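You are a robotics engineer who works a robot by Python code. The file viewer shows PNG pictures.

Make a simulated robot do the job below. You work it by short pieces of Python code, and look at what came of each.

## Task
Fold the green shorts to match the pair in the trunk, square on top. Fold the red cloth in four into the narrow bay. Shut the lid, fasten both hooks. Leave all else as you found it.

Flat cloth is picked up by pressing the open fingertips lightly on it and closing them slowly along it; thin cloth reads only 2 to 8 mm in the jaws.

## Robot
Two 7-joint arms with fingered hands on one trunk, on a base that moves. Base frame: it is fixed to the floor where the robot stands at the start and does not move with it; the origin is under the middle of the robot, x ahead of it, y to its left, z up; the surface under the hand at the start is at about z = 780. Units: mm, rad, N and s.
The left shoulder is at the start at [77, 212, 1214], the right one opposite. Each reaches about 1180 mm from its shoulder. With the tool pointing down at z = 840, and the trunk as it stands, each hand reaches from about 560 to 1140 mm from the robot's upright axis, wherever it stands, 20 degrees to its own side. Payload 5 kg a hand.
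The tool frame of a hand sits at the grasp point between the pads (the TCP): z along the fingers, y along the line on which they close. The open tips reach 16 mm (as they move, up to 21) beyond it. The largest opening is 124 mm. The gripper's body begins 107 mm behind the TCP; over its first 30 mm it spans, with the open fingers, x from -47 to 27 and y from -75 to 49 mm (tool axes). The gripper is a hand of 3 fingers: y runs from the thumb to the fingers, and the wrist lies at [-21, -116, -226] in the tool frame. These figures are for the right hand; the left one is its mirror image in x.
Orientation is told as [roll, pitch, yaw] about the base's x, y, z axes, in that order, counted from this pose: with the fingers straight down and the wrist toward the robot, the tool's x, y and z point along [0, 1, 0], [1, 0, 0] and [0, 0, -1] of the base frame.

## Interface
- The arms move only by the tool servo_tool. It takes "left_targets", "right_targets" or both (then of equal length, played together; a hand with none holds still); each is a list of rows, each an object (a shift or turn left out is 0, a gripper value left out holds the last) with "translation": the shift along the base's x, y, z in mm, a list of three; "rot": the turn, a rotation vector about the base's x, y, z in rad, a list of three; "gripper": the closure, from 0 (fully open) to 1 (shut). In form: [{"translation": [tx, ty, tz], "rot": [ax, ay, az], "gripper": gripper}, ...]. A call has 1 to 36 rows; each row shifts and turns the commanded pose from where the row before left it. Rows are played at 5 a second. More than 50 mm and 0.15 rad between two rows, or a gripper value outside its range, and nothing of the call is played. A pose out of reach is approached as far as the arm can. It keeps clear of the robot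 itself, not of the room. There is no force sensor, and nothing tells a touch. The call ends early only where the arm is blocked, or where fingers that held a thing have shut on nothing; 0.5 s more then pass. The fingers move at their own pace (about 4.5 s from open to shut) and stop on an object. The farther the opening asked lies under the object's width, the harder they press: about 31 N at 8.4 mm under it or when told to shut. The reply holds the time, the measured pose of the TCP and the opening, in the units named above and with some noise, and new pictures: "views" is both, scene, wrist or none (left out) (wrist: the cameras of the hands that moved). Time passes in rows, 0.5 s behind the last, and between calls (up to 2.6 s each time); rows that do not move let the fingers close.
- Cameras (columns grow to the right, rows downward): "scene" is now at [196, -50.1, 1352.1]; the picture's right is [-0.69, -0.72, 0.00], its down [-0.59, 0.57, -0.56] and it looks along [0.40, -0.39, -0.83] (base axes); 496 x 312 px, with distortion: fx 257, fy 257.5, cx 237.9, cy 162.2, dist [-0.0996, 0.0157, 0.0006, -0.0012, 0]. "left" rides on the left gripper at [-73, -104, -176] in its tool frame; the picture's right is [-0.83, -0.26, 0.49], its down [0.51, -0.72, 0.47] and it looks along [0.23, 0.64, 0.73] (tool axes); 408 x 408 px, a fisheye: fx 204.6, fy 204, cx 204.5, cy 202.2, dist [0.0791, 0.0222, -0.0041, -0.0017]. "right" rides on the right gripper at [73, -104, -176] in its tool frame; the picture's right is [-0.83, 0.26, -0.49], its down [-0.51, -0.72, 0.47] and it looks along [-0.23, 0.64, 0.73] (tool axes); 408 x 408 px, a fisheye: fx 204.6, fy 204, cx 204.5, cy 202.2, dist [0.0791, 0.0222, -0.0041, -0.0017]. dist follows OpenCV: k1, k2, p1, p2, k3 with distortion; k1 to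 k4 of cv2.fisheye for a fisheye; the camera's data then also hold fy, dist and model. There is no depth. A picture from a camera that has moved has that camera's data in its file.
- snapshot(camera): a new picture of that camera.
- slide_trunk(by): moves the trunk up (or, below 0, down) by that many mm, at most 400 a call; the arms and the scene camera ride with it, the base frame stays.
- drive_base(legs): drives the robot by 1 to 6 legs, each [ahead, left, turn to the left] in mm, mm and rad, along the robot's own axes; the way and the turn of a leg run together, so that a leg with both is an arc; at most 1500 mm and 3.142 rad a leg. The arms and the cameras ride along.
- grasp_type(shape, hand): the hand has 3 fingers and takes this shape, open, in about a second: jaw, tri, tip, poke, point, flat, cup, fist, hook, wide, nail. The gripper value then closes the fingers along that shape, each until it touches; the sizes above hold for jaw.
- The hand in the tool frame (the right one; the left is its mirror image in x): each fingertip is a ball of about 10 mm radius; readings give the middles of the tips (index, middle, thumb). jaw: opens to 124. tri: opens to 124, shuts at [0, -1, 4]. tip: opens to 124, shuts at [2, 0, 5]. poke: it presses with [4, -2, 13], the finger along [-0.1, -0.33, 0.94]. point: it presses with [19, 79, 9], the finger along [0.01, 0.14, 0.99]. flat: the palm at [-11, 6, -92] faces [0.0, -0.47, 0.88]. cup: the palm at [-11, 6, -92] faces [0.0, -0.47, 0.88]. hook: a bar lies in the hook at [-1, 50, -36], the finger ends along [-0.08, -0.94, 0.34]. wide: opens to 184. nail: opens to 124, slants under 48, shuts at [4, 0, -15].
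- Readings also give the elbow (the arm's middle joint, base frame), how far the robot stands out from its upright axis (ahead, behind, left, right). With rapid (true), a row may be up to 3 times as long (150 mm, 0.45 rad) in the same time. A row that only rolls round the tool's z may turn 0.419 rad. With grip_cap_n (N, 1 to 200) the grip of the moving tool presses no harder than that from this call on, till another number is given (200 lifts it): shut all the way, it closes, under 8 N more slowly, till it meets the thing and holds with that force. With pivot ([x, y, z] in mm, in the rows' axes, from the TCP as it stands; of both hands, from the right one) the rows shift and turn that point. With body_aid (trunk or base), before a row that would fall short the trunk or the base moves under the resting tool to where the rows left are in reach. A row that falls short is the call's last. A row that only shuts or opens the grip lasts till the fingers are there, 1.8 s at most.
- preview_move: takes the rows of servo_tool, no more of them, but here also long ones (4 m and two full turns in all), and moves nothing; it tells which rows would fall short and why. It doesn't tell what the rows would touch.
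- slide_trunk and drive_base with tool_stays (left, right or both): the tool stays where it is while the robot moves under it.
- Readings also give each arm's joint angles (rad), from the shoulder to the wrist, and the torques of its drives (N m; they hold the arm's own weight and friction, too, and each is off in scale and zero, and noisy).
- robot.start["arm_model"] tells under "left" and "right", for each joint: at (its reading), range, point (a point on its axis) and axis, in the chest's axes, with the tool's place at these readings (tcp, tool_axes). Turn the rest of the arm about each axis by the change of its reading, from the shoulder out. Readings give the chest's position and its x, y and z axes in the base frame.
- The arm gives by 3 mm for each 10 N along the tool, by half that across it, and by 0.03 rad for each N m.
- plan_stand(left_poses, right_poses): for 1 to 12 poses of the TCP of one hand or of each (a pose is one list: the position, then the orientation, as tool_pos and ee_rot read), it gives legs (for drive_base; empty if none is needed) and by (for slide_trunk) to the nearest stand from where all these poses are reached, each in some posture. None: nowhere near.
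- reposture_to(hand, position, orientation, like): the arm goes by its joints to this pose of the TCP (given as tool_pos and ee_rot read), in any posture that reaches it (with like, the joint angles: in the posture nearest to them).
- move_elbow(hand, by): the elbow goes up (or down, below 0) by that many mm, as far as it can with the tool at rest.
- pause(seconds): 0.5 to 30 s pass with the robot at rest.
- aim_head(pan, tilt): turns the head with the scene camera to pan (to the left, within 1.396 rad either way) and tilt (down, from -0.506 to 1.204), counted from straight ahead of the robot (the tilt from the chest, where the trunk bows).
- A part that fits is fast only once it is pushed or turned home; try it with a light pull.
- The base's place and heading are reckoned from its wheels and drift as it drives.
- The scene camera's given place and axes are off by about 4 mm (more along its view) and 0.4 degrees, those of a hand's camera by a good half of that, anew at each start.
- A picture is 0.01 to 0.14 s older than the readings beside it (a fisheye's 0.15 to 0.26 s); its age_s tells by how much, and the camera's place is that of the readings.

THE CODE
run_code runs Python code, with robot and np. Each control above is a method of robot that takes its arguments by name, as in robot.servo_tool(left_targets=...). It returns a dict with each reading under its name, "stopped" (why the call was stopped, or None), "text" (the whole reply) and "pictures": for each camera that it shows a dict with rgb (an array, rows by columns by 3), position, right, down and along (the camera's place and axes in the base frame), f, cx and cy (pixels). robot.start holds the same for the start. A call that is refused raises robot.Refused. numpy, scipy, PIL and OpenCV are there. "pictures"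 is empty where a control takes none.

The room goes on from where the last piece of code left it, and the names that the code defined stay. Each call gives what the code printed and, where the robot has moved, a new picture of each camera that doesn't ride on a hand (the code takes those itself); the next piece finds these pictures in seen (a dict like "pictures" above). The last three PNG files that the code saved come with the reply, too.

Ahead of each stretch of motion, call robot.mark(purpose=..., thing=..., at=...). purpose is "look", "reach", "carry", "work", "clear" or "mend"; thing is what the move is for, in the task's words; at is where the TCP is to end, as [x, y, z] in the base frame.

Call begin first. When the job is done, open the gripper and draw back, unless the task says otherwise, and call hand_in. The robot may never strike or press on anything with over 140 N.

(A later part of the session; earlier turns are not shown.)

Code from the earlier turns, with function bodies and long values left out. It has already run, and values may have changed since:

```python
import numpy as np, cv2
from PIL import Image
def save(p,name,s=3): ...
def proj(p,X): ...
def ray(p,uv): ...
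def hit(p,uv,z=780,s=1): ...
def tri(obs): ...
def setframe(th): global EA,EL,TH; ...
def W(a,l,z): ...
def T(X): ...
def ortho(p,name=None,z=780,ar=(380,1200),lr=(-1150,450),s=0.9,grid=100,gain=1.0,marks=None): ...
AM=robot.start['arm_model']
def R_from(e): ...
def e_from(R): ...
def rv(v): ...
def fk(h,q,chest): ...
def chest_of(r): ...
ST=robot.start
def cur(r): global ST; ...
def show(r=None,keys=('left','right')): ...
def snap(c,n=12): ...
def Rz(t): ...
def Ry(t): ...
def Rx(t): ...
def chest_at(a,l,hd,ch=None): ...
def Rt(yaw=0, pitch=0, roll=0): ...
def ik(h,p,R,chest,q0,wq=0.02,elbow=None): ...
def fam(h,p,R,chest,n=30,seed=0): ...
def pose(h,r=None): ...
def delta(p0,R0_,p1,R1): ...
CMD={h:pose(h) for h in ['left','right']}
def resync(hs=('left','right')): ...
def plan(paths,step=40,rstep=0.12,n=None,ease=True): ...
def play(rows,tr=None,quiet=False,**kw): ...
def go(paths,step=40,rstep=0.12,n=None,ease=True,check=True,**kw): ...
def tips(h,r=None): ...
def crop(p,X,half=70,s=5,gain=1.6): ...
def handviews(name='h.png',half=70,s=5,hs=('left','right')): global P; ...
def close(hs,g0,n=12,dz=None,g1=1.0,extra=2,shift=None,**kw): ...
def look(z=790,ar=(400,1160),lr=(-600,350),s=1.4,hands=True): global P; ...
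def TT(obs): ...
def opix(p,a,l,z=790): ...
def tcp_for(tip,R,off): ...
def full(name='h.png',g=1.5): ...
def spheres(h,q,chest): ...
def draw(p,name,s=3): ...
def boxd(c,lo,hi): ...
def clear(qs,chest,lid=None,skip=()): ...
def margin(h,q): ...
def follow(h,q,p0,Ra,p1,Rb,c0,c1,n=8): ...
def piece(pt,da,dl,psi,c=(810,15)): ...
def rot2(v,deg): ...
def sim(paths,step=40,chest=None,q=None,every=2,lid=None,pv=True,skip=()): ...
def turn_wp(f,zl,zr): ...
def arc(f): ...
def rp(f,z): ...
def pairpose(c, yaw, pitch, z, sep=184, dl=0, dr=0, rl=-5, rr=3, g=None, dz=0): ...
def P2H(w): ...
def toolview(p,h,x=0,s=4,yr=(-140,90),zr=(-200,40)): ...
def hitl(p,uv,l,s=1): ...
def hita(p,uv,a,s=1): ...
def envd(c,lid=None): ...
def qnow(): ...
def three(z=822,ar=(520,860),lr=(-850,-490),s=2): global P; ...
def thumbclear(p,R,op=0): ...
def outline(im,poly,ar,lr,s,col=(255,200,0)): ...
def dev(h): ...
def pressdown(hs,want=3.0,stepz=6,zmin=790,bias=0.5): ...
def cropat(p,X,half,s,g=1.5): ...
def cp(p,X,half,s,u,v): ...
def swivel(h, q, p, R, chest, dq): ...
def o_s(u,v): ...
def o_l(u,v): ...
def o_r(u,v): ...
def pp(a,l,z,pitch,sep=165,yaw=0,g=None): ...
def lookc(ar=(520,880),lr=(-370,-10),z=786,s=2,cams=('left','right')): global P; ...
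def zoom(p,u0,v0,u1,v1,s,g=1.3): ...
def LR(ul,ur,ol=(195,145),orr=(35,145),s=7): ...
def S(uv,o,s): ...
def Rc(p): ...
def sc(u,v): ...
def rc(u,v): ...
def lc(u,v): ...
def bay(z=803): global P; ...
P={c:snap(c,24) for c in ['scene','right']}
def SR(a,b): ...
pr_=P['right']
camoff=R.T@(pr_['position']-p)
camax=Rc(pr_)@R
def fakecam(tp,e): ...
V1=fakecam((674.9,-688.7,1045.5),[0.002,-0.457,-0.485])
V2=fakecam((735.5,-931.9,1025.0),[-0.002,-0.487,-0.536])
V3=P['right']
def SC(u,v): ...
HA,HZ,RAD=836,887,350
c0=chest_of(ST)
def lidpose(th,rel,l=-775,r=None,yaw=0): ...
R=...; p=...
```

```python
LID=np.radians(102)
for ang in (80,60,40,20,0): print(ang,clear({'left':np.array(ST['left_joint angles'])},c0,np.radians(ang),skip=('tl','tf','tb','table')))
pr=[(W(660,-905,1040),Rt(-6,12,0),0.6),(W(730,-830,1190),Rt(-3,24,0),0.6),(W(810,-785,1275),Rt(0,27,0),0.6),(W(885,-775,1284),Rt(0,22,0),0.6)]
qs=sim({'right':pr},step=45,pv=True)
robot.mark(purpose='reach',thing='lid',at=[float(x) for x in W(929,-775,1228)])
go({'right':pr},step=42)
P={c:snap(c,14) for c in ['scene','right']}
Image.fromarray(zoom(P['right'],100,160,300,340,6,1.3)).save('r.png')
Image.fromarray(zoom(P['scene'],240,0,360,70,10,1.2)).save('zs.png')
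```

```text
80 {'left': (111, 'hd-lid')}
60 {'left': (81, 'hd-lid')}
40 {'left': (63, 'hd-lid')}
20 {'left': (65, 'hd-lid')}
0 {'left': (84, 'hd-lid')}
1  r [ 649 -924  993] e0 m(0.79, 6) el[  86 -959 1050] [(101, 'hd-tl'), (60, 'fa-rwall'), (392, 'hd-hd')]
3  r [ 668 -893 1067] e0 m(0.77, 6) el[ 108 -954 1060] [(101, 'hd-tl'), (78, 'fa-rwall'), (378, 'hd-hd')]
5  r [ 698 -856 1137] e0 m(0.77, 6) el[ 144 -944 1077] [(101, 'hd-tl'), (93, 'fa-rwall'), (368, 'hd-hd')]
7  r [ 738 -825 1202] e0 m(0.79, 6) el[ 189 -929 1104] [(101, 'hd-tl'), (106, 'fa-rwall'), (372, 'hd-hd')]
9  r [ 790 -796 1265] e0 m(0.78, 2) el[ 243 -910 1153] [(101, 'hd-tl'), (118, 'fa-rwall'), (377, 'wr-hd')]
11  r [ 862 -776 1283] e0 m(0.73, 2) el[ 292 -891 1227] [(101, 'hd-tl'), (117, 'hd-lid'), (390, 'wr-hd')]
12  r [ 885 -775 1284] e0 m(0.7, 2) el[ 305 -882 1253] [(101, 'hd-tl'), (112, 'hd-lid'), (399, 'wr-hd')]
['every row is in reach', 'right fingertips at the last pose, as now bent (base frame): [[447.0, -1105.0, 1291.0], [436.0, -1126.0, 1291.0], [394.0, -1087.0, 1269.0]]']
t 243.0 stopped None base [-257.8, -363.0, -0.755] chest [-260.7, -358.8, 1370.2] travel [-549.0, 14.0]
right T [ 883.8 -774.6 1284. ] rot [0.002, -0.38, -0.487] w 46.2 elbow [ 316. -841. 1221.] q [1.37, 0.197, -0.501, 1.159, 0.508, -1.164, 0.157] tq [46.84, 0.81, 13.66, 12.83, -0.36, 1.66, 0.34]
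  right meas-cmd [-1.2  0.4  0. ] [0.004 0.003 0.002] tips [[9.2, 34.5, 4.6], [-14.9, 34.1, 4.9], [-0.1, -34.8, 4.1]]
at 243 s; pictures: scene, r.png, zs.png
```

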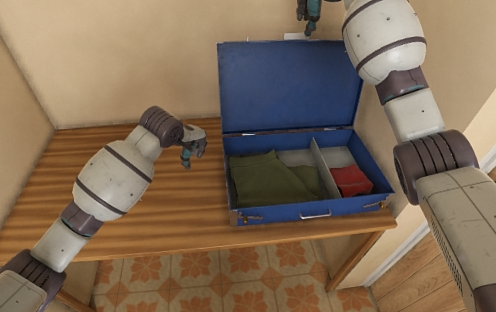

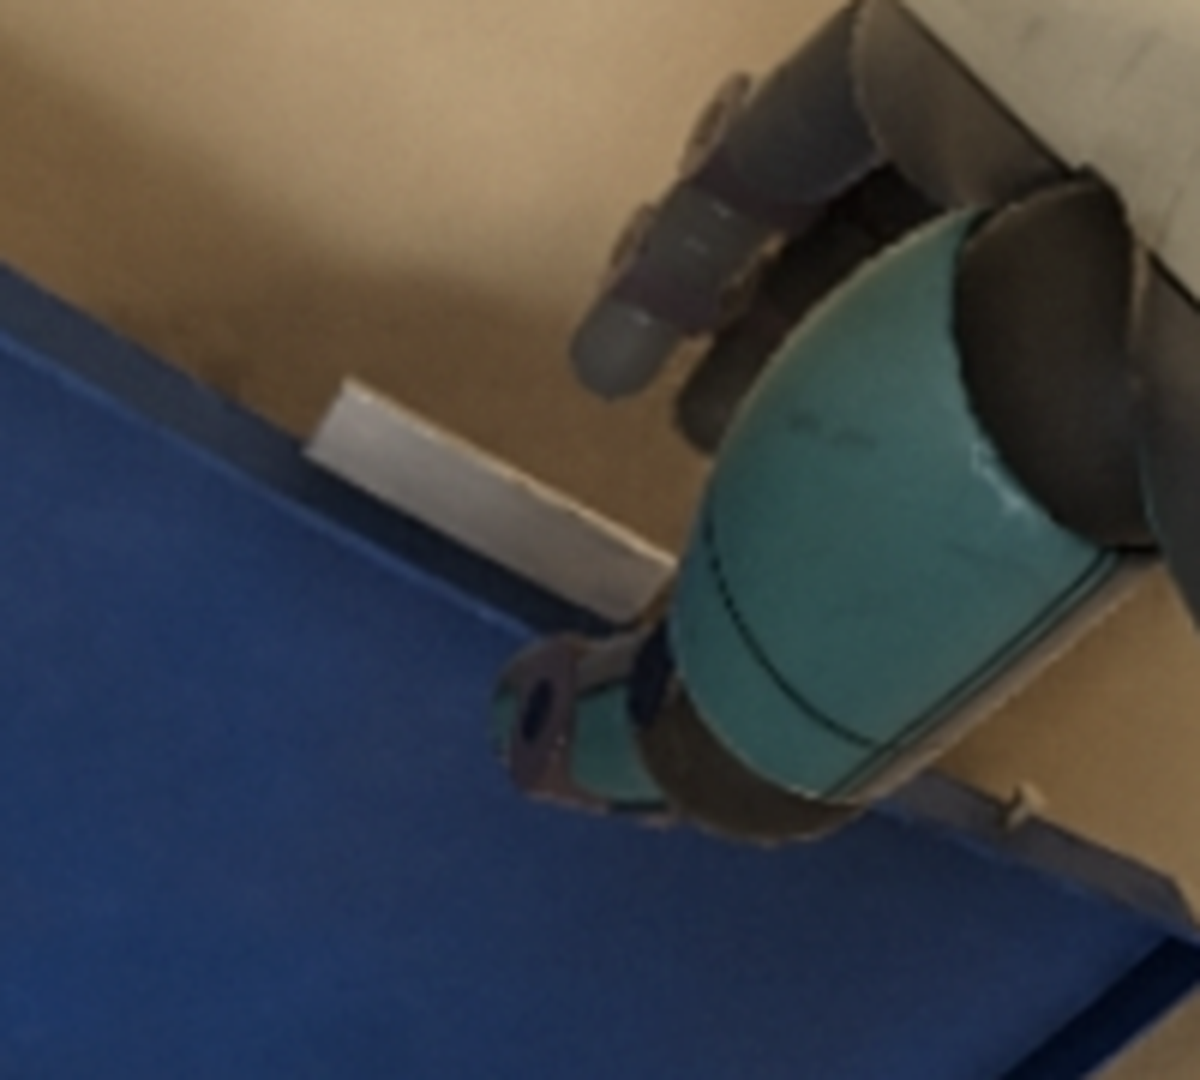

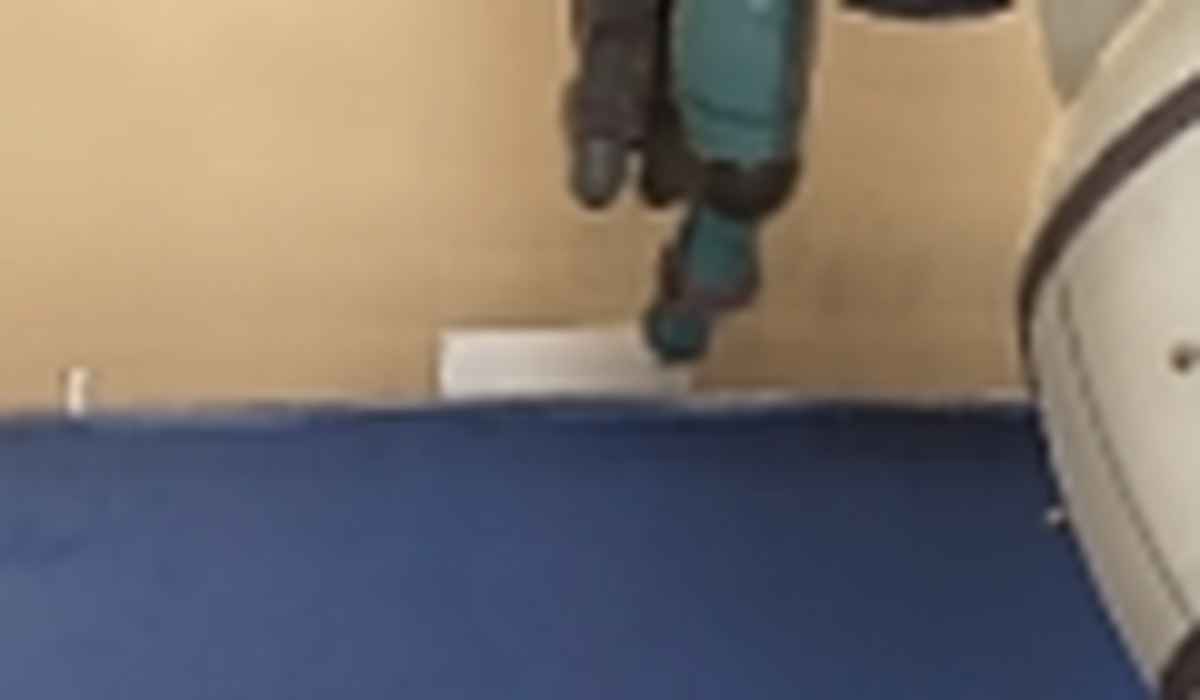

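```python
V4=P['right']
def Z4(u,v): return (V4,S((u,v),(100,160),6),6)
top=tri([(V1,(1370-816,220),2),(V2,(512,57),3),Z4(345,382)]); print('tab TL',T(top[0]).round(1),top[1])
print(TT([(V1,(1370-816,220),2),Z4(345,382)]),TT([(V2,(512,57),3),Z4(345,382)]),TT([(P['scene'],S((443,332),(240,0),10),10),Z4(345,382)]))
lt=T(top[0])[1]
def onl(p,uv,s,l):
    d=ray(p,((uv[0]+.5)/s-.5,(uv[1]+.5)/s-.5)); o=T(p['position']); dd=T(d); t=(l-o[1])/dd[1]; return (o+t*dd).round(1)
def ona(p,uv,s,a):
    d=ray(p,((uv[0]+.5)/s-.5,(uv[1]+.5)/s-.5)); o=T(p['position']); dd=T(d); t=(a-o[0])/dd[0]; return (o+t*dd).round(1)
def onlid(p,uv,s,ang,off):
    # plane parallel to the lid through the hinge, offset outward
    t=np.radians(ang); n=np.array([np.sin(t),0,np.cos(t)]); u=np.array([-np.cos(t),0,np.sin(t)]); H=np.array([838,0,886.])
    d=T(ray(p,((uv[0]+.5)/s-.5,(uv[1]+.5)/s-.5))); o=T(p['position']); k=(off-(o-H)@n)/(d@n); X=o+k*d; return X.round(1),round(float((X-H)@u),1)
for ang,off in ((102,17),(101,22),(103,12)):
    print(ang,off,'top',onlid(*Z4(345,382),ang,off),'base',onlid(*Z4(303,455),ang,off),'top2',onlid(*Z4(672,562),ang,off),'rim',onlid(*Z4(260,483),ang,0),onlid(*Z4(1200,945),ang,0), 'V2 rim',onlid(V2,(499,72),3,ang,0),onlid(V2,(940,405),3,ang,0))
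```

```text
tab TL [ 935.9 -729.9 1235.2] [2.2, 1.9, 3.5]
(array([ 933., -729., 1236.]), [2.5, 2.5]) (array([ 938., -729., 1234.]), [2.4, 2.4]) (array([ 939., -724., 1234.]), [3.2, 3.2])
102 17 top (array([ 930.5, -725.8, 1239.2]), 364.7) base (array([ 926. , -726.5, 1218.5]), 343.5) top2 (array([ 930.3, -812.4, 1238.7]), 364.2) rim (array([ 909.2, -720.2, 1221. ]), 342.5) (array([  907.6, -1027.2,  1213.3]), 334.6) V2 rim (array([ 908.3, -739.5, 1216.6]), 337.9) (array([  908.3, -1045.4,  1216.9]), 338.3)
101 22 top (array([ 929.3, -725.7, 1240.2]), 365.1) base (array([ 925.2, -726.4, 1219.2]), 343.8) top2 (array([ 929.2, -811.8, 1239.7]), 364.5) rim (array([ 904.1, -719.7, 1226.1]), 346.4) (array([  902.6, -1018.6,  1218.5]), 338.7) V2 rim (array([ 901.9, -741.5, 1215. ]), 335.1) (array([  902. , -1041.9,  1215.3]), 335.5)
103 12 top (array([ 931.6, -726. , 1238.3]), 364.3) base (array([ 926.9, -726.6, 1217.7]), 343.2) top2 (array([ 931.5, -813. , 1237.7]), 363.8) rim (array([ 914.2, -720.6, 1216. ]), 338.7) (array([  912.4, -1035.5,  1208.3]), 330.8) V2 rim (array([ 914.7, -737.4, 1218.2]), 340.9) (array([  914.8, -1049.1,  1218.5]), 341.2)
at 243 s; pictures: none, as the robot has not moved
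```

```python
HA,HZ=838.,886.
def lidpose(th,rel,r=354.,off=19.,l=-769,g=None):
    t=np.radians(th); u=np.array([-np.cos(t),np.sin(t)]); n=np.array([np.sin(t),np.cos(t)])
    c=np.array([HA,HZ])+r*u+off*n; R=Rt(0,90-th+rel,0)
    return (W(c[0],l,c[1])-R@np.array([0,0,4.]),R,g)
g0=lidpose(102.2,16,r=355,g=0.82); g1=lidpose(102.2,21,r=385,g=0.82)
print(T(g0[0]),T(g1[0]))
pr=[(W(920,-771,1276),Rt(0,14,0),0.82),g1,g0]
qs=sim({'right':pr},step=14,skip=('lid',)); print(qs['right'].round(2))
```

```text
[ 931.326 -769.    1232.959] [ 937.319 -769.    1262.243]
1  r [ 904 -773 1281] e0 m(0.56, 2) el[ 333 -826 1257] [(101, 'hd-tl'), (164, 'hd-back'), (399, 'hd-fa')]
3  r [ 928 -770 1272] e0 m(0.5, 2) el[ 353 -799 1311] [(101, 'hd-tl'), (134, 'hd-back'), (400, 'wr-fa')]
5  r [ 937 -769 1253] e0 m(0.42, 2) el[ 367 -765 1352] [(101, 'hd-tl'), (118, 'hd-back'), (393, 'wr-fa')]
7  r [ 931 -769 1233] e0 m(0.39, 4) el[ 369 -758 1359] [(101, 'hd-tl'), (120, 'hd-back'), (389, 'wr-fa')]
['every row is in reach', 'right fingertips at the last pose, as now bent (base frame): [[496.0, -1124.0, 1231.0], [485.0, -1145.0, 1231.0], [431.0, -1100.0, 1227.0]]']
[ 1.67  0.01 -0.6   0.43  0.65 -1.13 -0.03]
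at 243 s; pictures: scene
```

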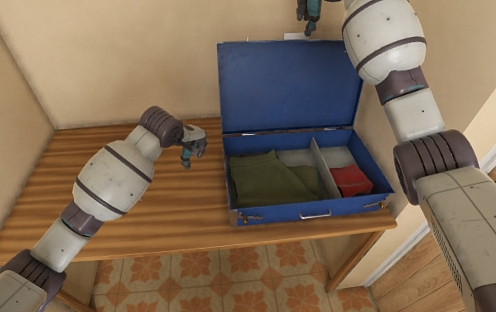

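```python
go({'right':pr},step=13)
P={c:snap(c,10) for c in ['scene','right']}
Image.fromarray(zoom(P['right'],120,180,270,310,8,1.3)).save('r.png')
Image.fromarray(zoom(P['scene'],265,5,335,55,16,1.2)).save('zs.png')
```

```text
t 245.1 stopped None base [-257.7, -363.0, -0.755] chest [-259.9, -359.1, 1370.2] travel [-549.0, 14.0]
right T [ 931.8 -769.8 1233.1] rot [-0.004, -0.068, -0.491] w 21.6 elbow [ 370. -755. 1354.] q [1.658, -0.005, -0.524, 0.442, 0.569, -1.147, -0.038] tq [52.06, -1.08, 9.12, 13.21, 0.11, 1.19, 0.0]
  right meas-cmd [ 0.4 -0.8  0.1] [-0.004  0.    -0.003] tips [[8.8, 21.0, 5.9], [-14.8, 21.0, 5.6], [0.0, -21.1, 4.3]]
at 245 s; pictures: scene, r.png, zs.png
```

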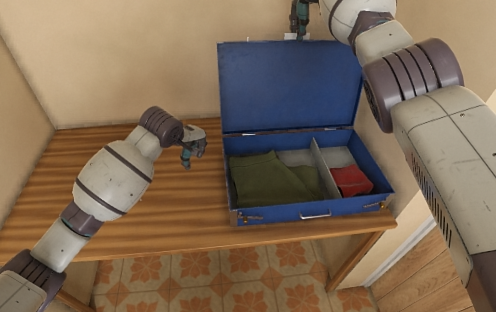

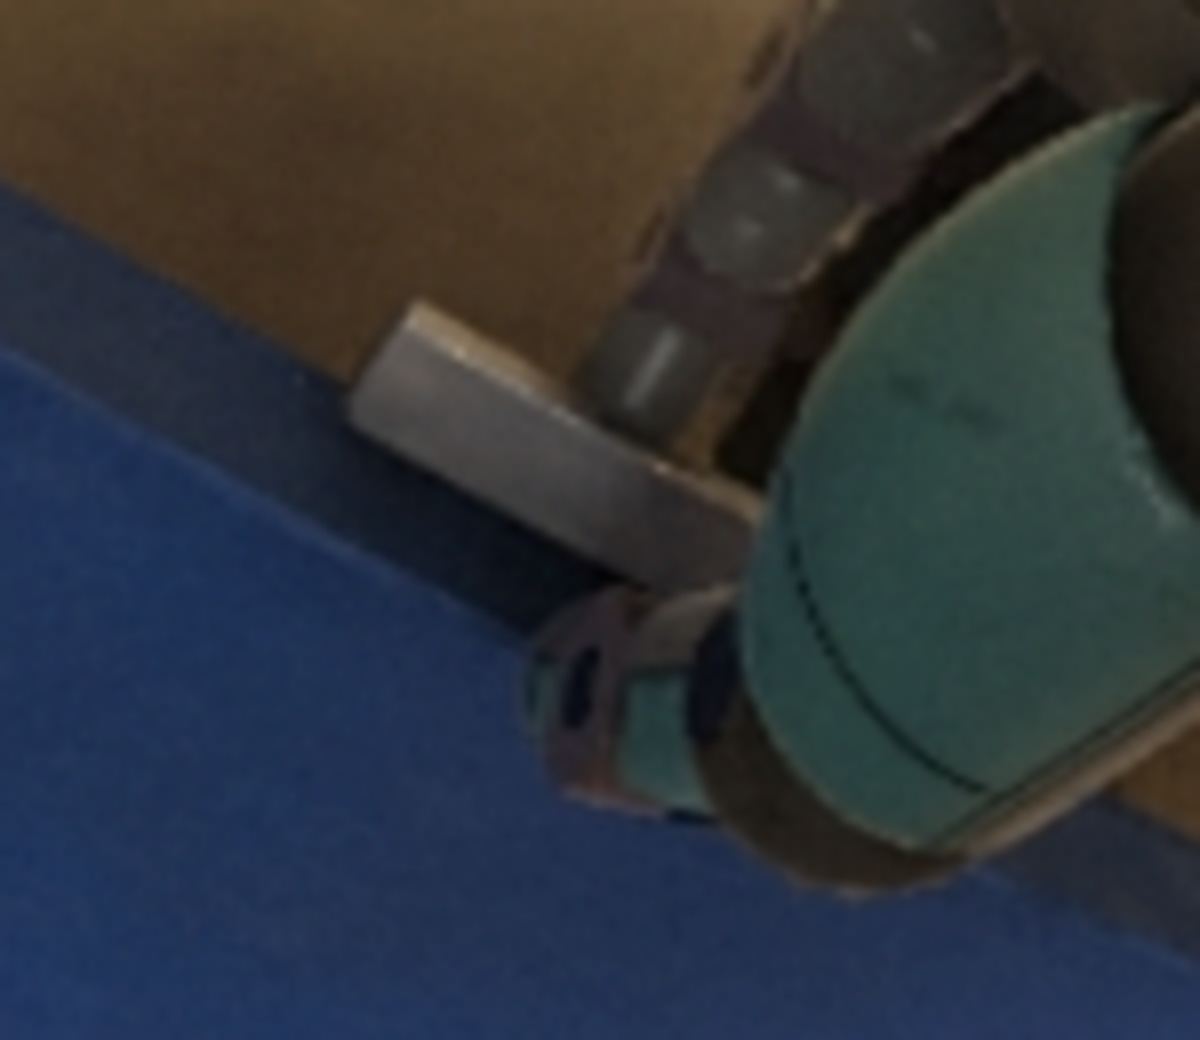

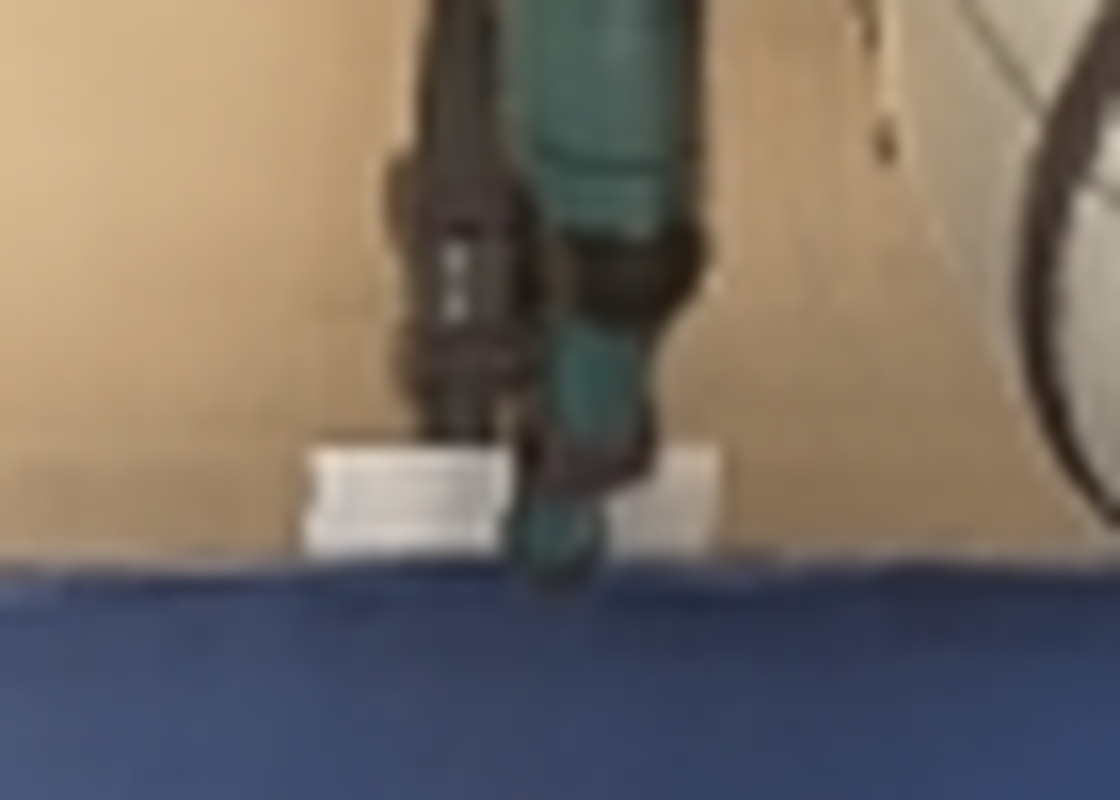

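```python
V5=P['right']
def Z5(u,v): return (V5,S((u,v),(120,180),8),8)
print(onlid(*Z5(412,320),102.3,17.5),onlid(*Z5(348,415),102.3,17.5),onlid(*Z5(260,505),102.3,0))
print(TT([(V1,(1370-816,220),2),(V2,(512,57),3),Z5(412,320)]))
print(tips('right'))
def lidcoord(X,ang):
    t=np.radians(ang); v=np.array([X[0]-HA,X[2]-HZ]); return np.round([v@[-np.cos(t),np.sin(t)],v@[np.sin(t),np.cos(t)]],1)
p,R=pose('right')
for t in ST['right_fingertips']: print(lidcoord(T(p+R@np.array(t)),102.3), (proj(V5,p+R@np.array(t))-[120,180]+.5)*8)
```

```text
(array([ 932.9, -725.1, 1239.1]), 365.2) (array([ 928.6, -725.9, 1219.6]), 345.2) (array([ 910.8, -720.5, 1219.8]), 341.6)
(array([ 936., -730., 1235.]), [2.5, 2.0, 3.9])
[array([ 953.1, -761. , 1228.6]), array([ 953. , -784.6, 1229. ]), array([ 911. , -769.7, 1227.4])]
[359.3  39.5] [652.231 372.347]
[359.6  39.3] [789.878 449.046]
[349.1  -1.4] [626.146 661.224]
at 245 s; pictures: none, as the robot has not moved
```

```python
close(['right'],0.82,n=3,extra=2)
print([lidcoord(t,102.3) for t in tips('right')])
robot.mark(purpose='work',thing='lid: shut it',at=[float(x) for x in lidpose(0,-8)[0]])
def arc(t0,t1,r0,r1,rel0,rel1,n=None,**k):
    n=n or max(2,int(abs(t1-t0)/5))
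    return [lidpose(t0+(t1-t0)*s,rel0+(rel1-rel0)*s,r=r0+(r1-r0)*s,**k) for s in np.arange(1,n+1)/n]
def ldev(th):
    d=dev('right'); t=np.radians(th); return 'radial %.1f normal %.1f lateral %.1f'%(-d[0]*np.cos(t)+d[2]*np.sin(t),d[0]*np.sin(t)+d[2]*np.cos(t),d[1])
print(dev('right'),ldev(102))
if ST['right_grip_width']>0.8:
    go({'right':arc(102.2,86,355,354.5,16,13)},step=14); print(ldev(86))
P={c:snap(c,8) for c in ['scene','right']}
Image.fromarray(zoom(P['right'],120,180,270,310,8,1.3)).save('r.png')
```

```text
t 246.9 stopped None base [-257.7, -363.0, -0.755] chest [-259.8, -358.6, 1370.2] travel [-549.0, 14.0]
right T [ 931.9 -768.8 1233.3] rot [-0.005, -0.068, -0.489] w 10.8 elbow [ 370. -753. 1355.] q [1.66, -0.007, -0.525, 0.435, 0.569, -1.143, -0.04] tq [51.54, 0.13, 8.37, 14.24, 0.04, 0.79, 0.01]
  right meas-cmd [0.6 0.2 0.3] [-0.005  0.001 -0.001] tips [[7.7, 11.6, 3.1], [-14.8, 13.1, 4.3], [1.3, -7.3, 0.6]]
[array([359.6,  29.8]), array([359. ,  31.6]), array([356.7,  11. ])]
[0.578 0.215 0.341] radial 0.5 normal 0.5 lateral 0.2
t 249.1 stopped None base [-257.7, -363.0, -0.755] chest [-260.7, -359.2, 1370.3] travel [-549.0, 14.0]
right T [ 830.  -770.4 1245.6] rot [-0.002, -0.3, -0.489] w 10.5 elbow [ 290. -862. 1183.] q [1.279, 0.257, -0.511, 1.337, 0.515, -1.293, 0.215] tq [42.13, -2.8, 12.05, 11.45, 1.25, 1.19, 0.41]
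  right meas-cmd [-1.  -1.4  0.8] [-0.003 -0.002 -0.001] tips [[7.7, 11.6, 3.1], [-15.1, 12.3, 4.1], [1.3, -7.3, 0.6]]
radial 0.9 normal -1.0 lateral -1.4
at 249 s; pictures: scene, r.png
```

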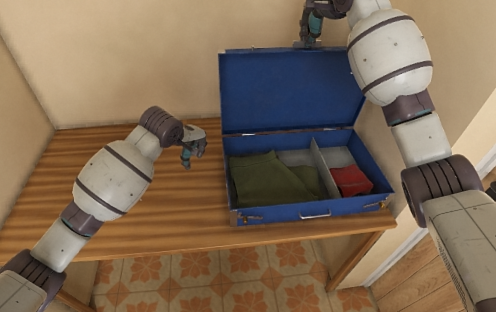

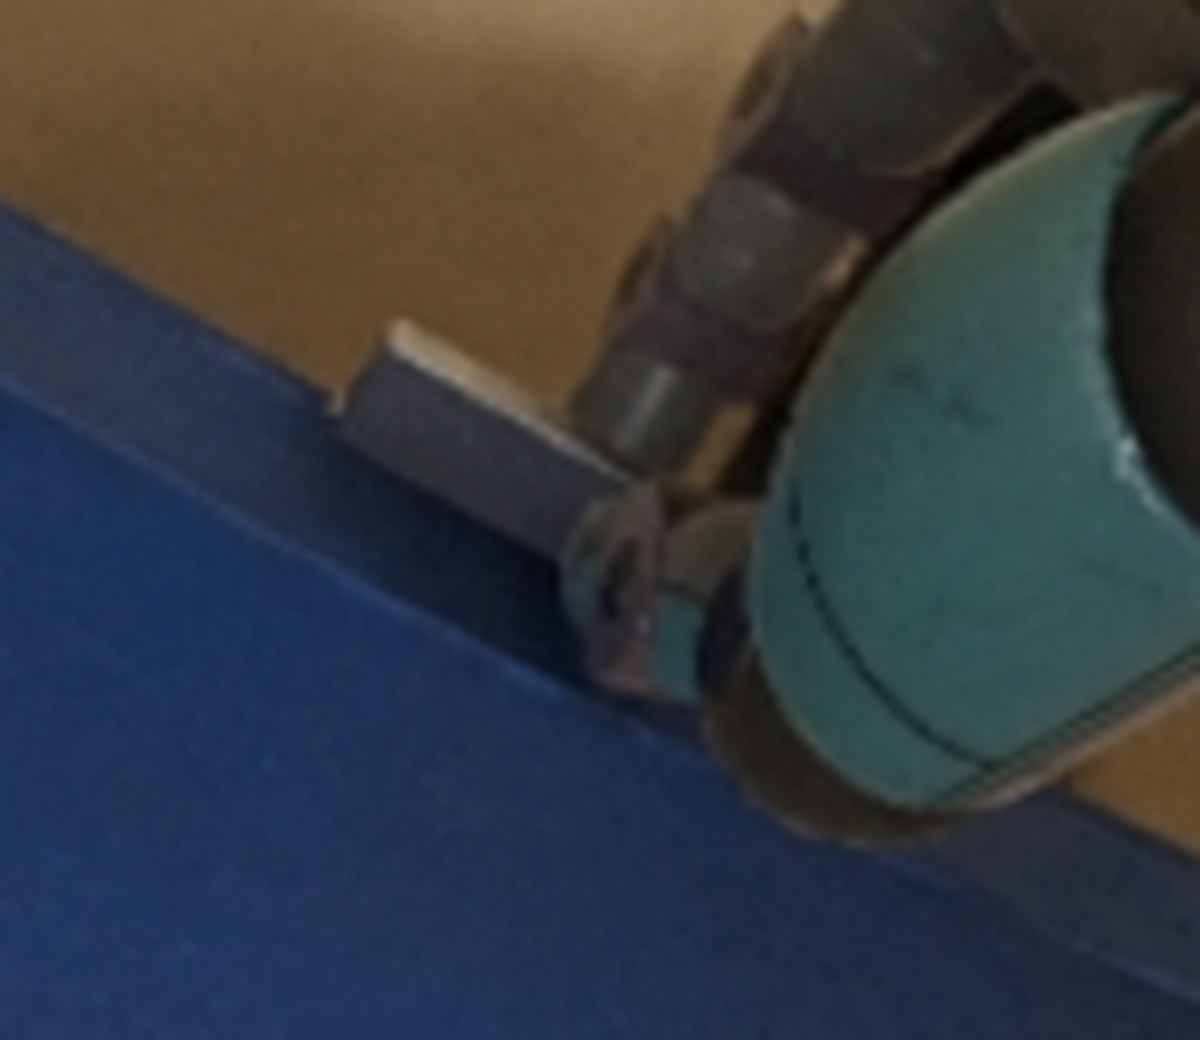

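```python
full_=arc(86,45,354.5,354,13,5)+arc(45,0,354,354,5,-3)
qs=sim({'right':full_},step=30,skip=('lid',)); print(qs['right'].round(2))
go({'right':arc(86,45,354.5,354,13,5)},step=20); print(ldev(45))
P={c:snap(c,8) for c in ['scene','right','left']}
Image.fromarray(zoom(P['right'],120,180,270,310,8,1.3)).save('r.png')
```

```text
1  r [ 791 -769 1242] e0 m(0.7, 2) el[ 257 -875 1137] [(101, 'hd-tl'), (149, 'fa-rwall'), (351, 'wr-hd')]
3  r [ 738 -769 1231] e0 m(0.75, 4) el[ 203 -899 1089] [(101, 'hd-tl'), (145, 'fa-rwall'), (334, 'wr-hd')]
5  r [ 688 -769 1212] e0 m(0.57, 4) el[ 137 -936 1062] [(101, 'hd-tl'), (154, 'fa-rwall'), (320, 'hd-hd')]
7  r [ 641 -769 1186] e0 m(0.44, 4) el[  64 -976 1056] [(101, 'hd-tl'), (175, 'fa-rwall'), (306, 'hd-hd')]
9  r [ 599 -769 1153] e0 m(0.35, 4) el[   -5 -1009  1064] [(101, 'hd-tl'), (207, 'fa-rwall'), (302, 'hd-hd')]
11  r [ 562 -769 1114] e0 m(0.33, 4) el[  -59 -1027  1074] [(101, 'hd-tl'), (198, 'el-door'), (309, 'hd-hd')]
13  r [ 531 -769 1070] e0 m(0.36, 4) el[  -96 -1029  1073] [(101, 'hd-tl'), (169, 'hd-tf'), (320, 'hd-hd')]
15  r [ 507 -769 1023] e0 m(0.46, 4) el[ -117 -1018  1061] [(101, 'hd-tl'), (127, 'hd-tf'), (323, 'hd-hd')]
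17  r [ 490 -769  972] e0 m(0.6, 7) el[-124 -996 1037] [(101, 'hd-tl'), (95, 'hd-tf'), (335, 'hd-hd')]
19  r [ 481 -769  919] e0 m(0.4, 7) el[-118 -963 1005] [(101, 'hd-tl'), (78, 'hd-tf'), (353, 'hd-hd')]
20  r [ 480 -769  905] e0 m(0.36, 7) el[-114 -953  996] [(101, 'hd-tl'), (70, 'hd-table'), (359, 'hd-hd')]
['every row is in reach', 'right fingertips at the last pose, as now bent (base frame): [[70.0, -899.0, 917.0], [60.0, -919.0, 917.0], [63.0, -903.0, 899.0]]']
[ 0.29  0.73 -0.88  1.65 -2.12 -1.08  2.64]
t 252.6 stopped None base [-257.7, -363.0, -0.755] chest [-259.9, -360.0, 1369.8] travel [-549.0, 14.0]
right T [ 597.9 -770.3 1151.9] rot [-0.002, -0.871, -0.492] w 9.5 elbow [  -5. -900.  968.] q [0.471, 0.496, -0.288, 2.168, 0.157, -0.771, 0.428] tq [23.61, 8.34, 12.14, 16.01, 0.28, 2.69, 0.45]
  right meas-cmd [-0.2 -1.3 -0.4] [-0.     0.002 -0.005] tips [[7.1, 10.9, 3.4], [-15.3, 11.9, 2.7], [0.0, -8.6, 1.7]]
radial -0.2 normal -0.4 lateral -1.3
at 253 s; pictures: scene, r.png
```

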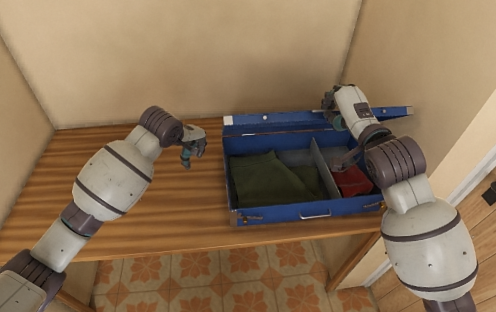

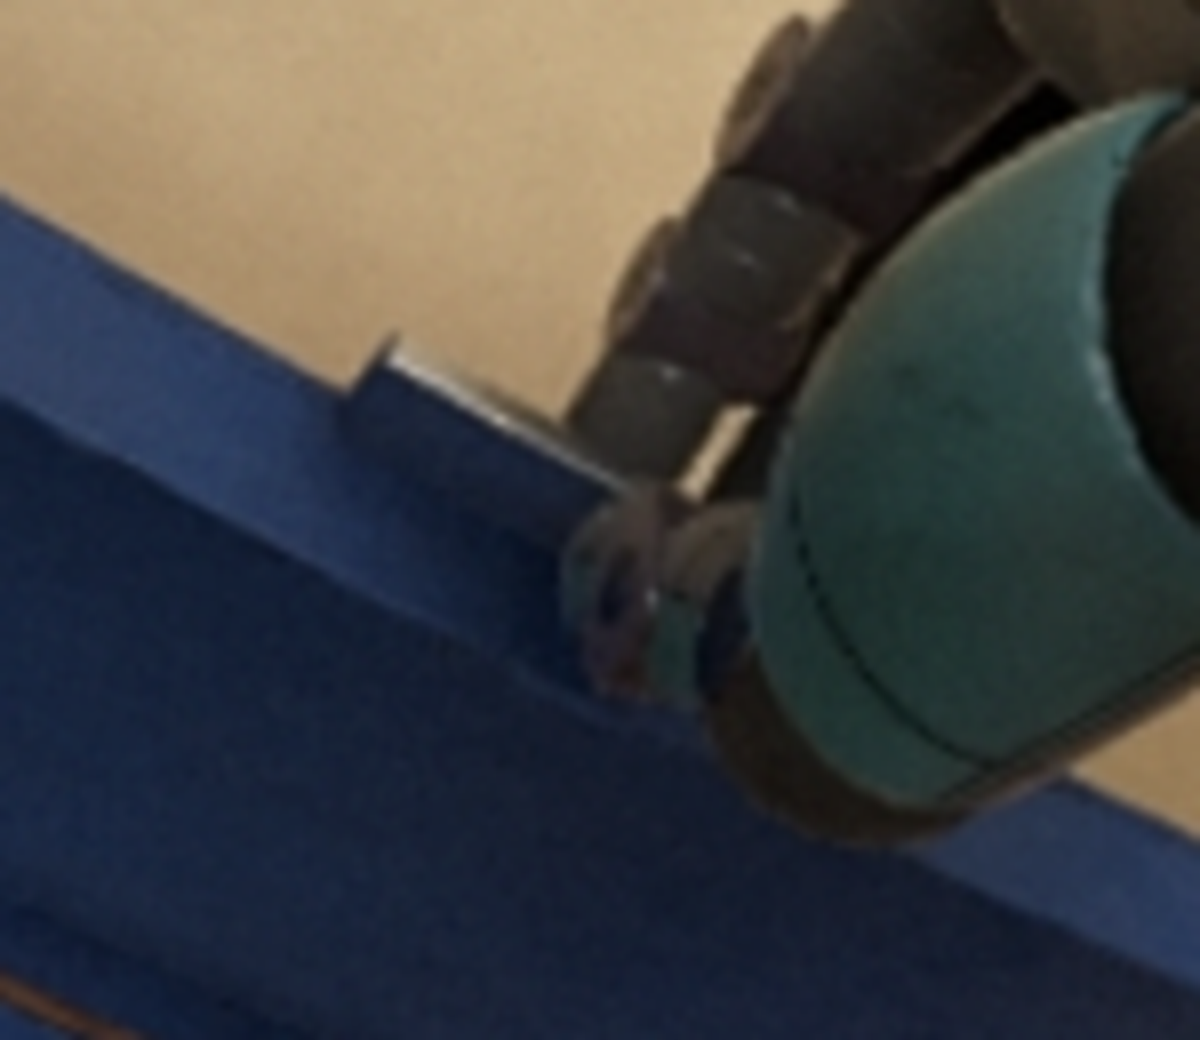

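```python
for rel in (-3,-12):
    rows,tr=plan({'right':arc(45,0,354,353.5,5,rel)},20); q=np.array(ST['right_joint angles']); print('rel',rel)
    for i,(p,R) in enumerate(tr['right']):
        q,e,pts=ik('right',p,R,c0,q)
        if i%2==1: print(i,T(p).round(),q.round(2),T(pts[3]).round(),clear({'right':q},c0,skip=('lid',))['right'])
    pv=robot.preview_move(right_targets=rows['right']); print(pv['text'][:400])
print(np.round(AM['right']['range'],2))
```

```text
rel -3
1 [ 578. -769. 1133.] [ 0.4   0.58 -0.33  2.18  0.01 -0.64  0.61] [ -47. -923.  976.] (228, 'wr-rwall')
3 [ 554. -769. 1104.] [ 0.31  0.66 -0.38  2.18 -0.33 -0.49  0.95] [ -92. -943.  988.] (204, 'hd-tf')
5 [ 533. -769. 1073.] [ 0.23  0.7  -0.43  2.15 -0.82 -0.42  1.4 ] [-127. -949.  994.] (172, 'hd-tf')
7 [ 515. -769. 1040.] [ 0.16  0.71 -0.46  2.1  -1.36 -0.43  1.9 ] [-152. -946.  994.] (141, 'hd-tf')
9 [ 500. -769. 1006.] [ 0.13  0.71 -0.51  2.01 -1.78 -0.52  2.28] [-165. -940.  991.] (114, 'hd-tf')
11 [ 490. -769.  970.] [ 0.12  0.68 -0.55  1.9  -2.06 -0.66  2.53] [-168. -928.  983.] (94, 'hd-tf')
13 [ 483. -769.  933.] [ 0.12  0.64 -0.57  1.76 -2.26 -0.8   2.7 ] [-163. -909.  969.] (85, 'hd-tf')
15 [ 481. -769.  905.] [ 0.13  0.59 -0.59  1.65 -2.38 -0.92  2.8 ] [-153. -891.  956.] (70, 'hd-tf')
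every row is in reach
right fingertips at the last pose, as now bent (base frame): [[71.0, -900.0, 916.0], [60.0, -919.0, 917.0], [64.0, -905.0, 897.0]]
rel -12
1 [ 578. -769. 1133.] [ 0.4   0.57 -0.32  2.19  0.04 -0.66  0.58] [ -44. -921.  975.] (227, 'wr-rwall')
3 [ 554. -769. 1104.] [ 0.32  0.65 -0.37  2.19 -0.23 -0.53  0.85] [ -89. -941.  986.] (208, 'hd-tf')
5 [ 533. -769. 1074.] [ 0.24  0.7  -0.41  2.18 -0.61 -0.45  1.21] [-124. -951.  995.] (177, 'hd-tf')
7 [ 515. -769. 1041.] [ 0.17  0.73 -0.45  2.13 -1.06 -0.42  1.64] [-149. -952.  999.] (148, 'hd-tf')
9 [ 501. -769. 1006.] [ 0.13  0.73 -0.49  2.06 -1.49 -0.46  2.03] [-166. -948.  998.] (123, 'hd-tf')
11 [ 490. -769.  970.] [ 0.1   0.71 -0.52  1.97 -1.82 -0.54  2.33] [-174. -937.  991.] (103, 'hd-tf')
13 [ 483. -769.  934.] [ 0.09  0.67 -0.54  1.86 -2.08 -0.64  2.55] [-177. -919.  978.] (90, 'hd-tf')
15 [ 481. -769.  906.] [ 0.08  0.62 -0.54  1.77 -2.25 -0.71  2.69] [-174. -900.  965.] (71, 'hd-tf')
every row is in reach
right fingertips at the last pose, as now bent (base frame): [[72.0, -901.0, 916.0], [61.0, -920.0, 917.0], [63.0, -904.0, 898.0]]
[[-1.15  2.97]
 [-0.4   2.57]
 [-2.57  2.57]
 [ 0.03  2.51]
 [-2.86  2.86]
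 [-2.01  2.01]
 [-3.    3.  ]]
at 253 s; pictures: scene
```

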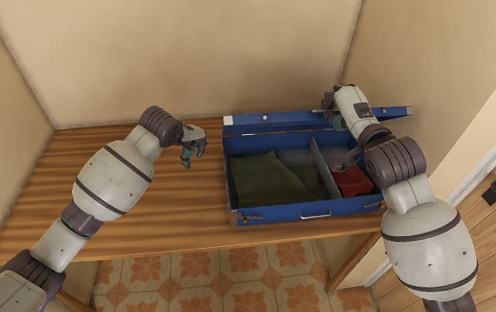

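```python
go({'right':arc(45,10,354,353.6,5,-6)},step=16); print(ldev(10))
print(clear({'right':np.array(ST['right_joint angles'])},chest_of(ST),skip=('lid',)))
P={c:snap(c,8) for c in ['scene','right','left']}; full()
Image.fromarray(zoom(P['right'],120,180,270,310,8,1.3)).save('r.png')
```

```text
t 256.1 stopped None base [-257.7, -363.0, -0.755] chest [-260.3, -359.0, 1369.8] travel [-549.0, 14.0]
right T [ 488.2 -769.7  967.8] rot [-0.018, -1.293, -0.473] w 6.2 elbow [-200. -742.  907.] q [-0.058, 0.253, -0.089, 1.944, -0.096, 0.279, 0.337] tq [9.41, 5.91, 6.91, 19.09, 0.13, 2.17, 0.31]
  right meas-cmd [-1.  -0.7  0.6] [-0.005  0.001 -0.002] tips [[7.4, 9.9, 4.6], [-14.8, 11.3, 2.5], [0.0, -9.2, 2.1]]
radial 1.1 normal 0.4 lateral -0.7
{'right': (100, 'hd-tf')}
at 256 s; pictures: scene, h.png, r.png
```

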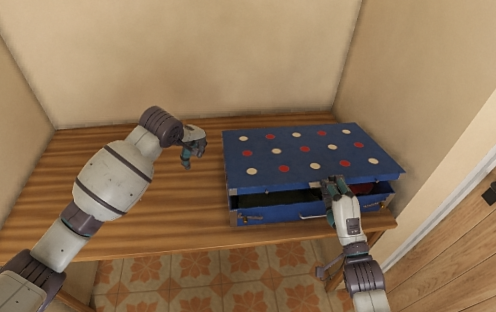

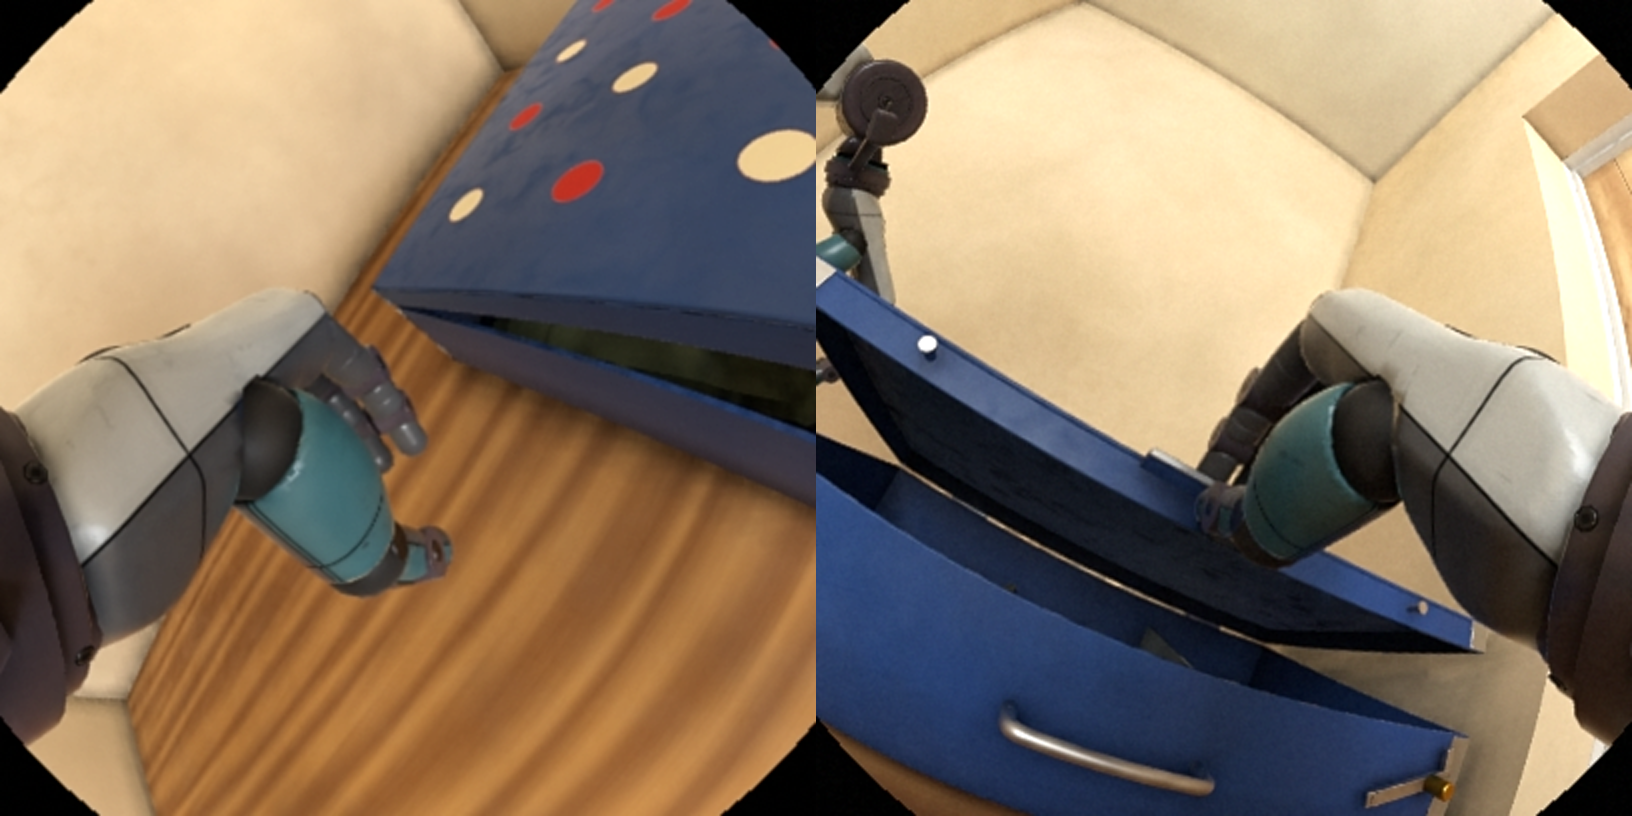

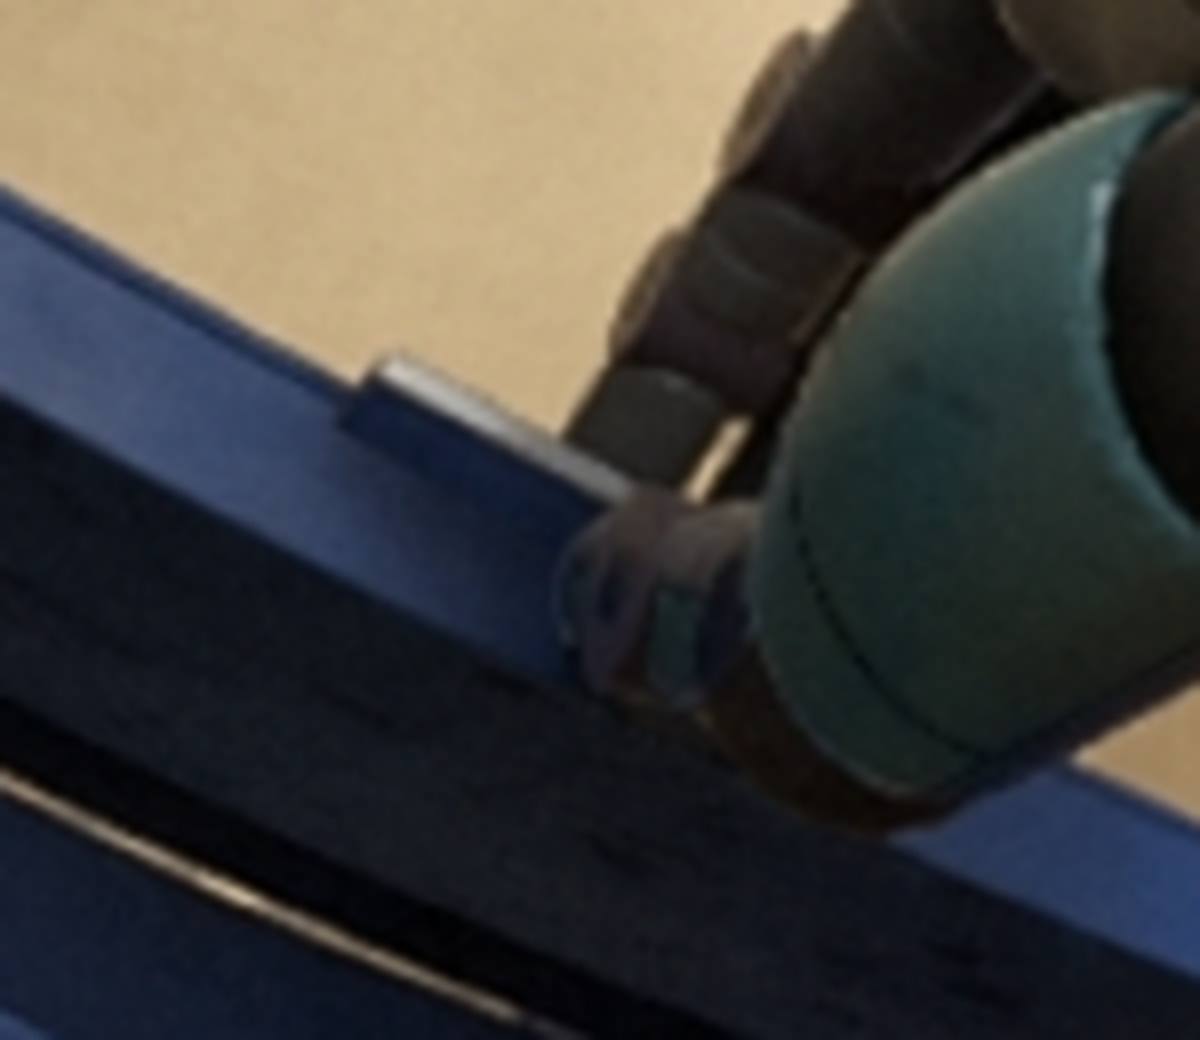

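```python
V6=P['right']
go({'right':arc(10,0.2,353.6,354,-6,-9,n=3)},step=11); print(ldev(0))
for i in range(4):
    if dev('right')[2]>1.8: break
    play({'right':[{'translation':[0,0,-2.0]}]},quiet=True); print(T(CMD['right'][0]).round(1),ldev(0))
P={c:snap(c,12) for c in ['scene','right','left']}
save(P['right'],'r.png',3)
Image.fromarray(zoom(P['scene'],210,110,410,250,7,1.3)).save('zs.png')
```

```text
t 257.9 stopped None base [-257.7, -363.0, -0.755] chest [-260.1, -359.1, 1369.8] travel [-549.0, 14.0]
right T [ 478.7 -769.4  907.7] rot [-0.019, -1.414, -0.471] w 6.2 elbow [-191. -709.  900.] q [-0.054, 0.18, -0.065, 1.738, -0.117, 0.595, 0.309] tq [9.22, 4.64, 6.26, 18.81, 0.1, 1.82, 0.27]
  right meas-cmd [-1.5 -0.4  0.8] [-0.004 -0.002 -0.001] tips [[7.4, 9.9, 4.6], [-14.8, 11.3, 2.5], [0.0, -9.2, 2.1]]
radial 1.5 normal 0.8 lateral -0.4
[ 480.1 -769.   904.9] radial 1.5 normal 1.1 lateral -0.4
[ 480.1 -769.   902.9] radial 1.8 normal 0.6 lateral -1.2
[ 480.1 -769.   900.9] radial 1.7 normal 1.3 lateral -1.0
[ 480.1 -769.   898.9] radial 1.7 normal 2.2 lateral -1.3
at 260 s; pictures: scene, r.png, zs.png
```

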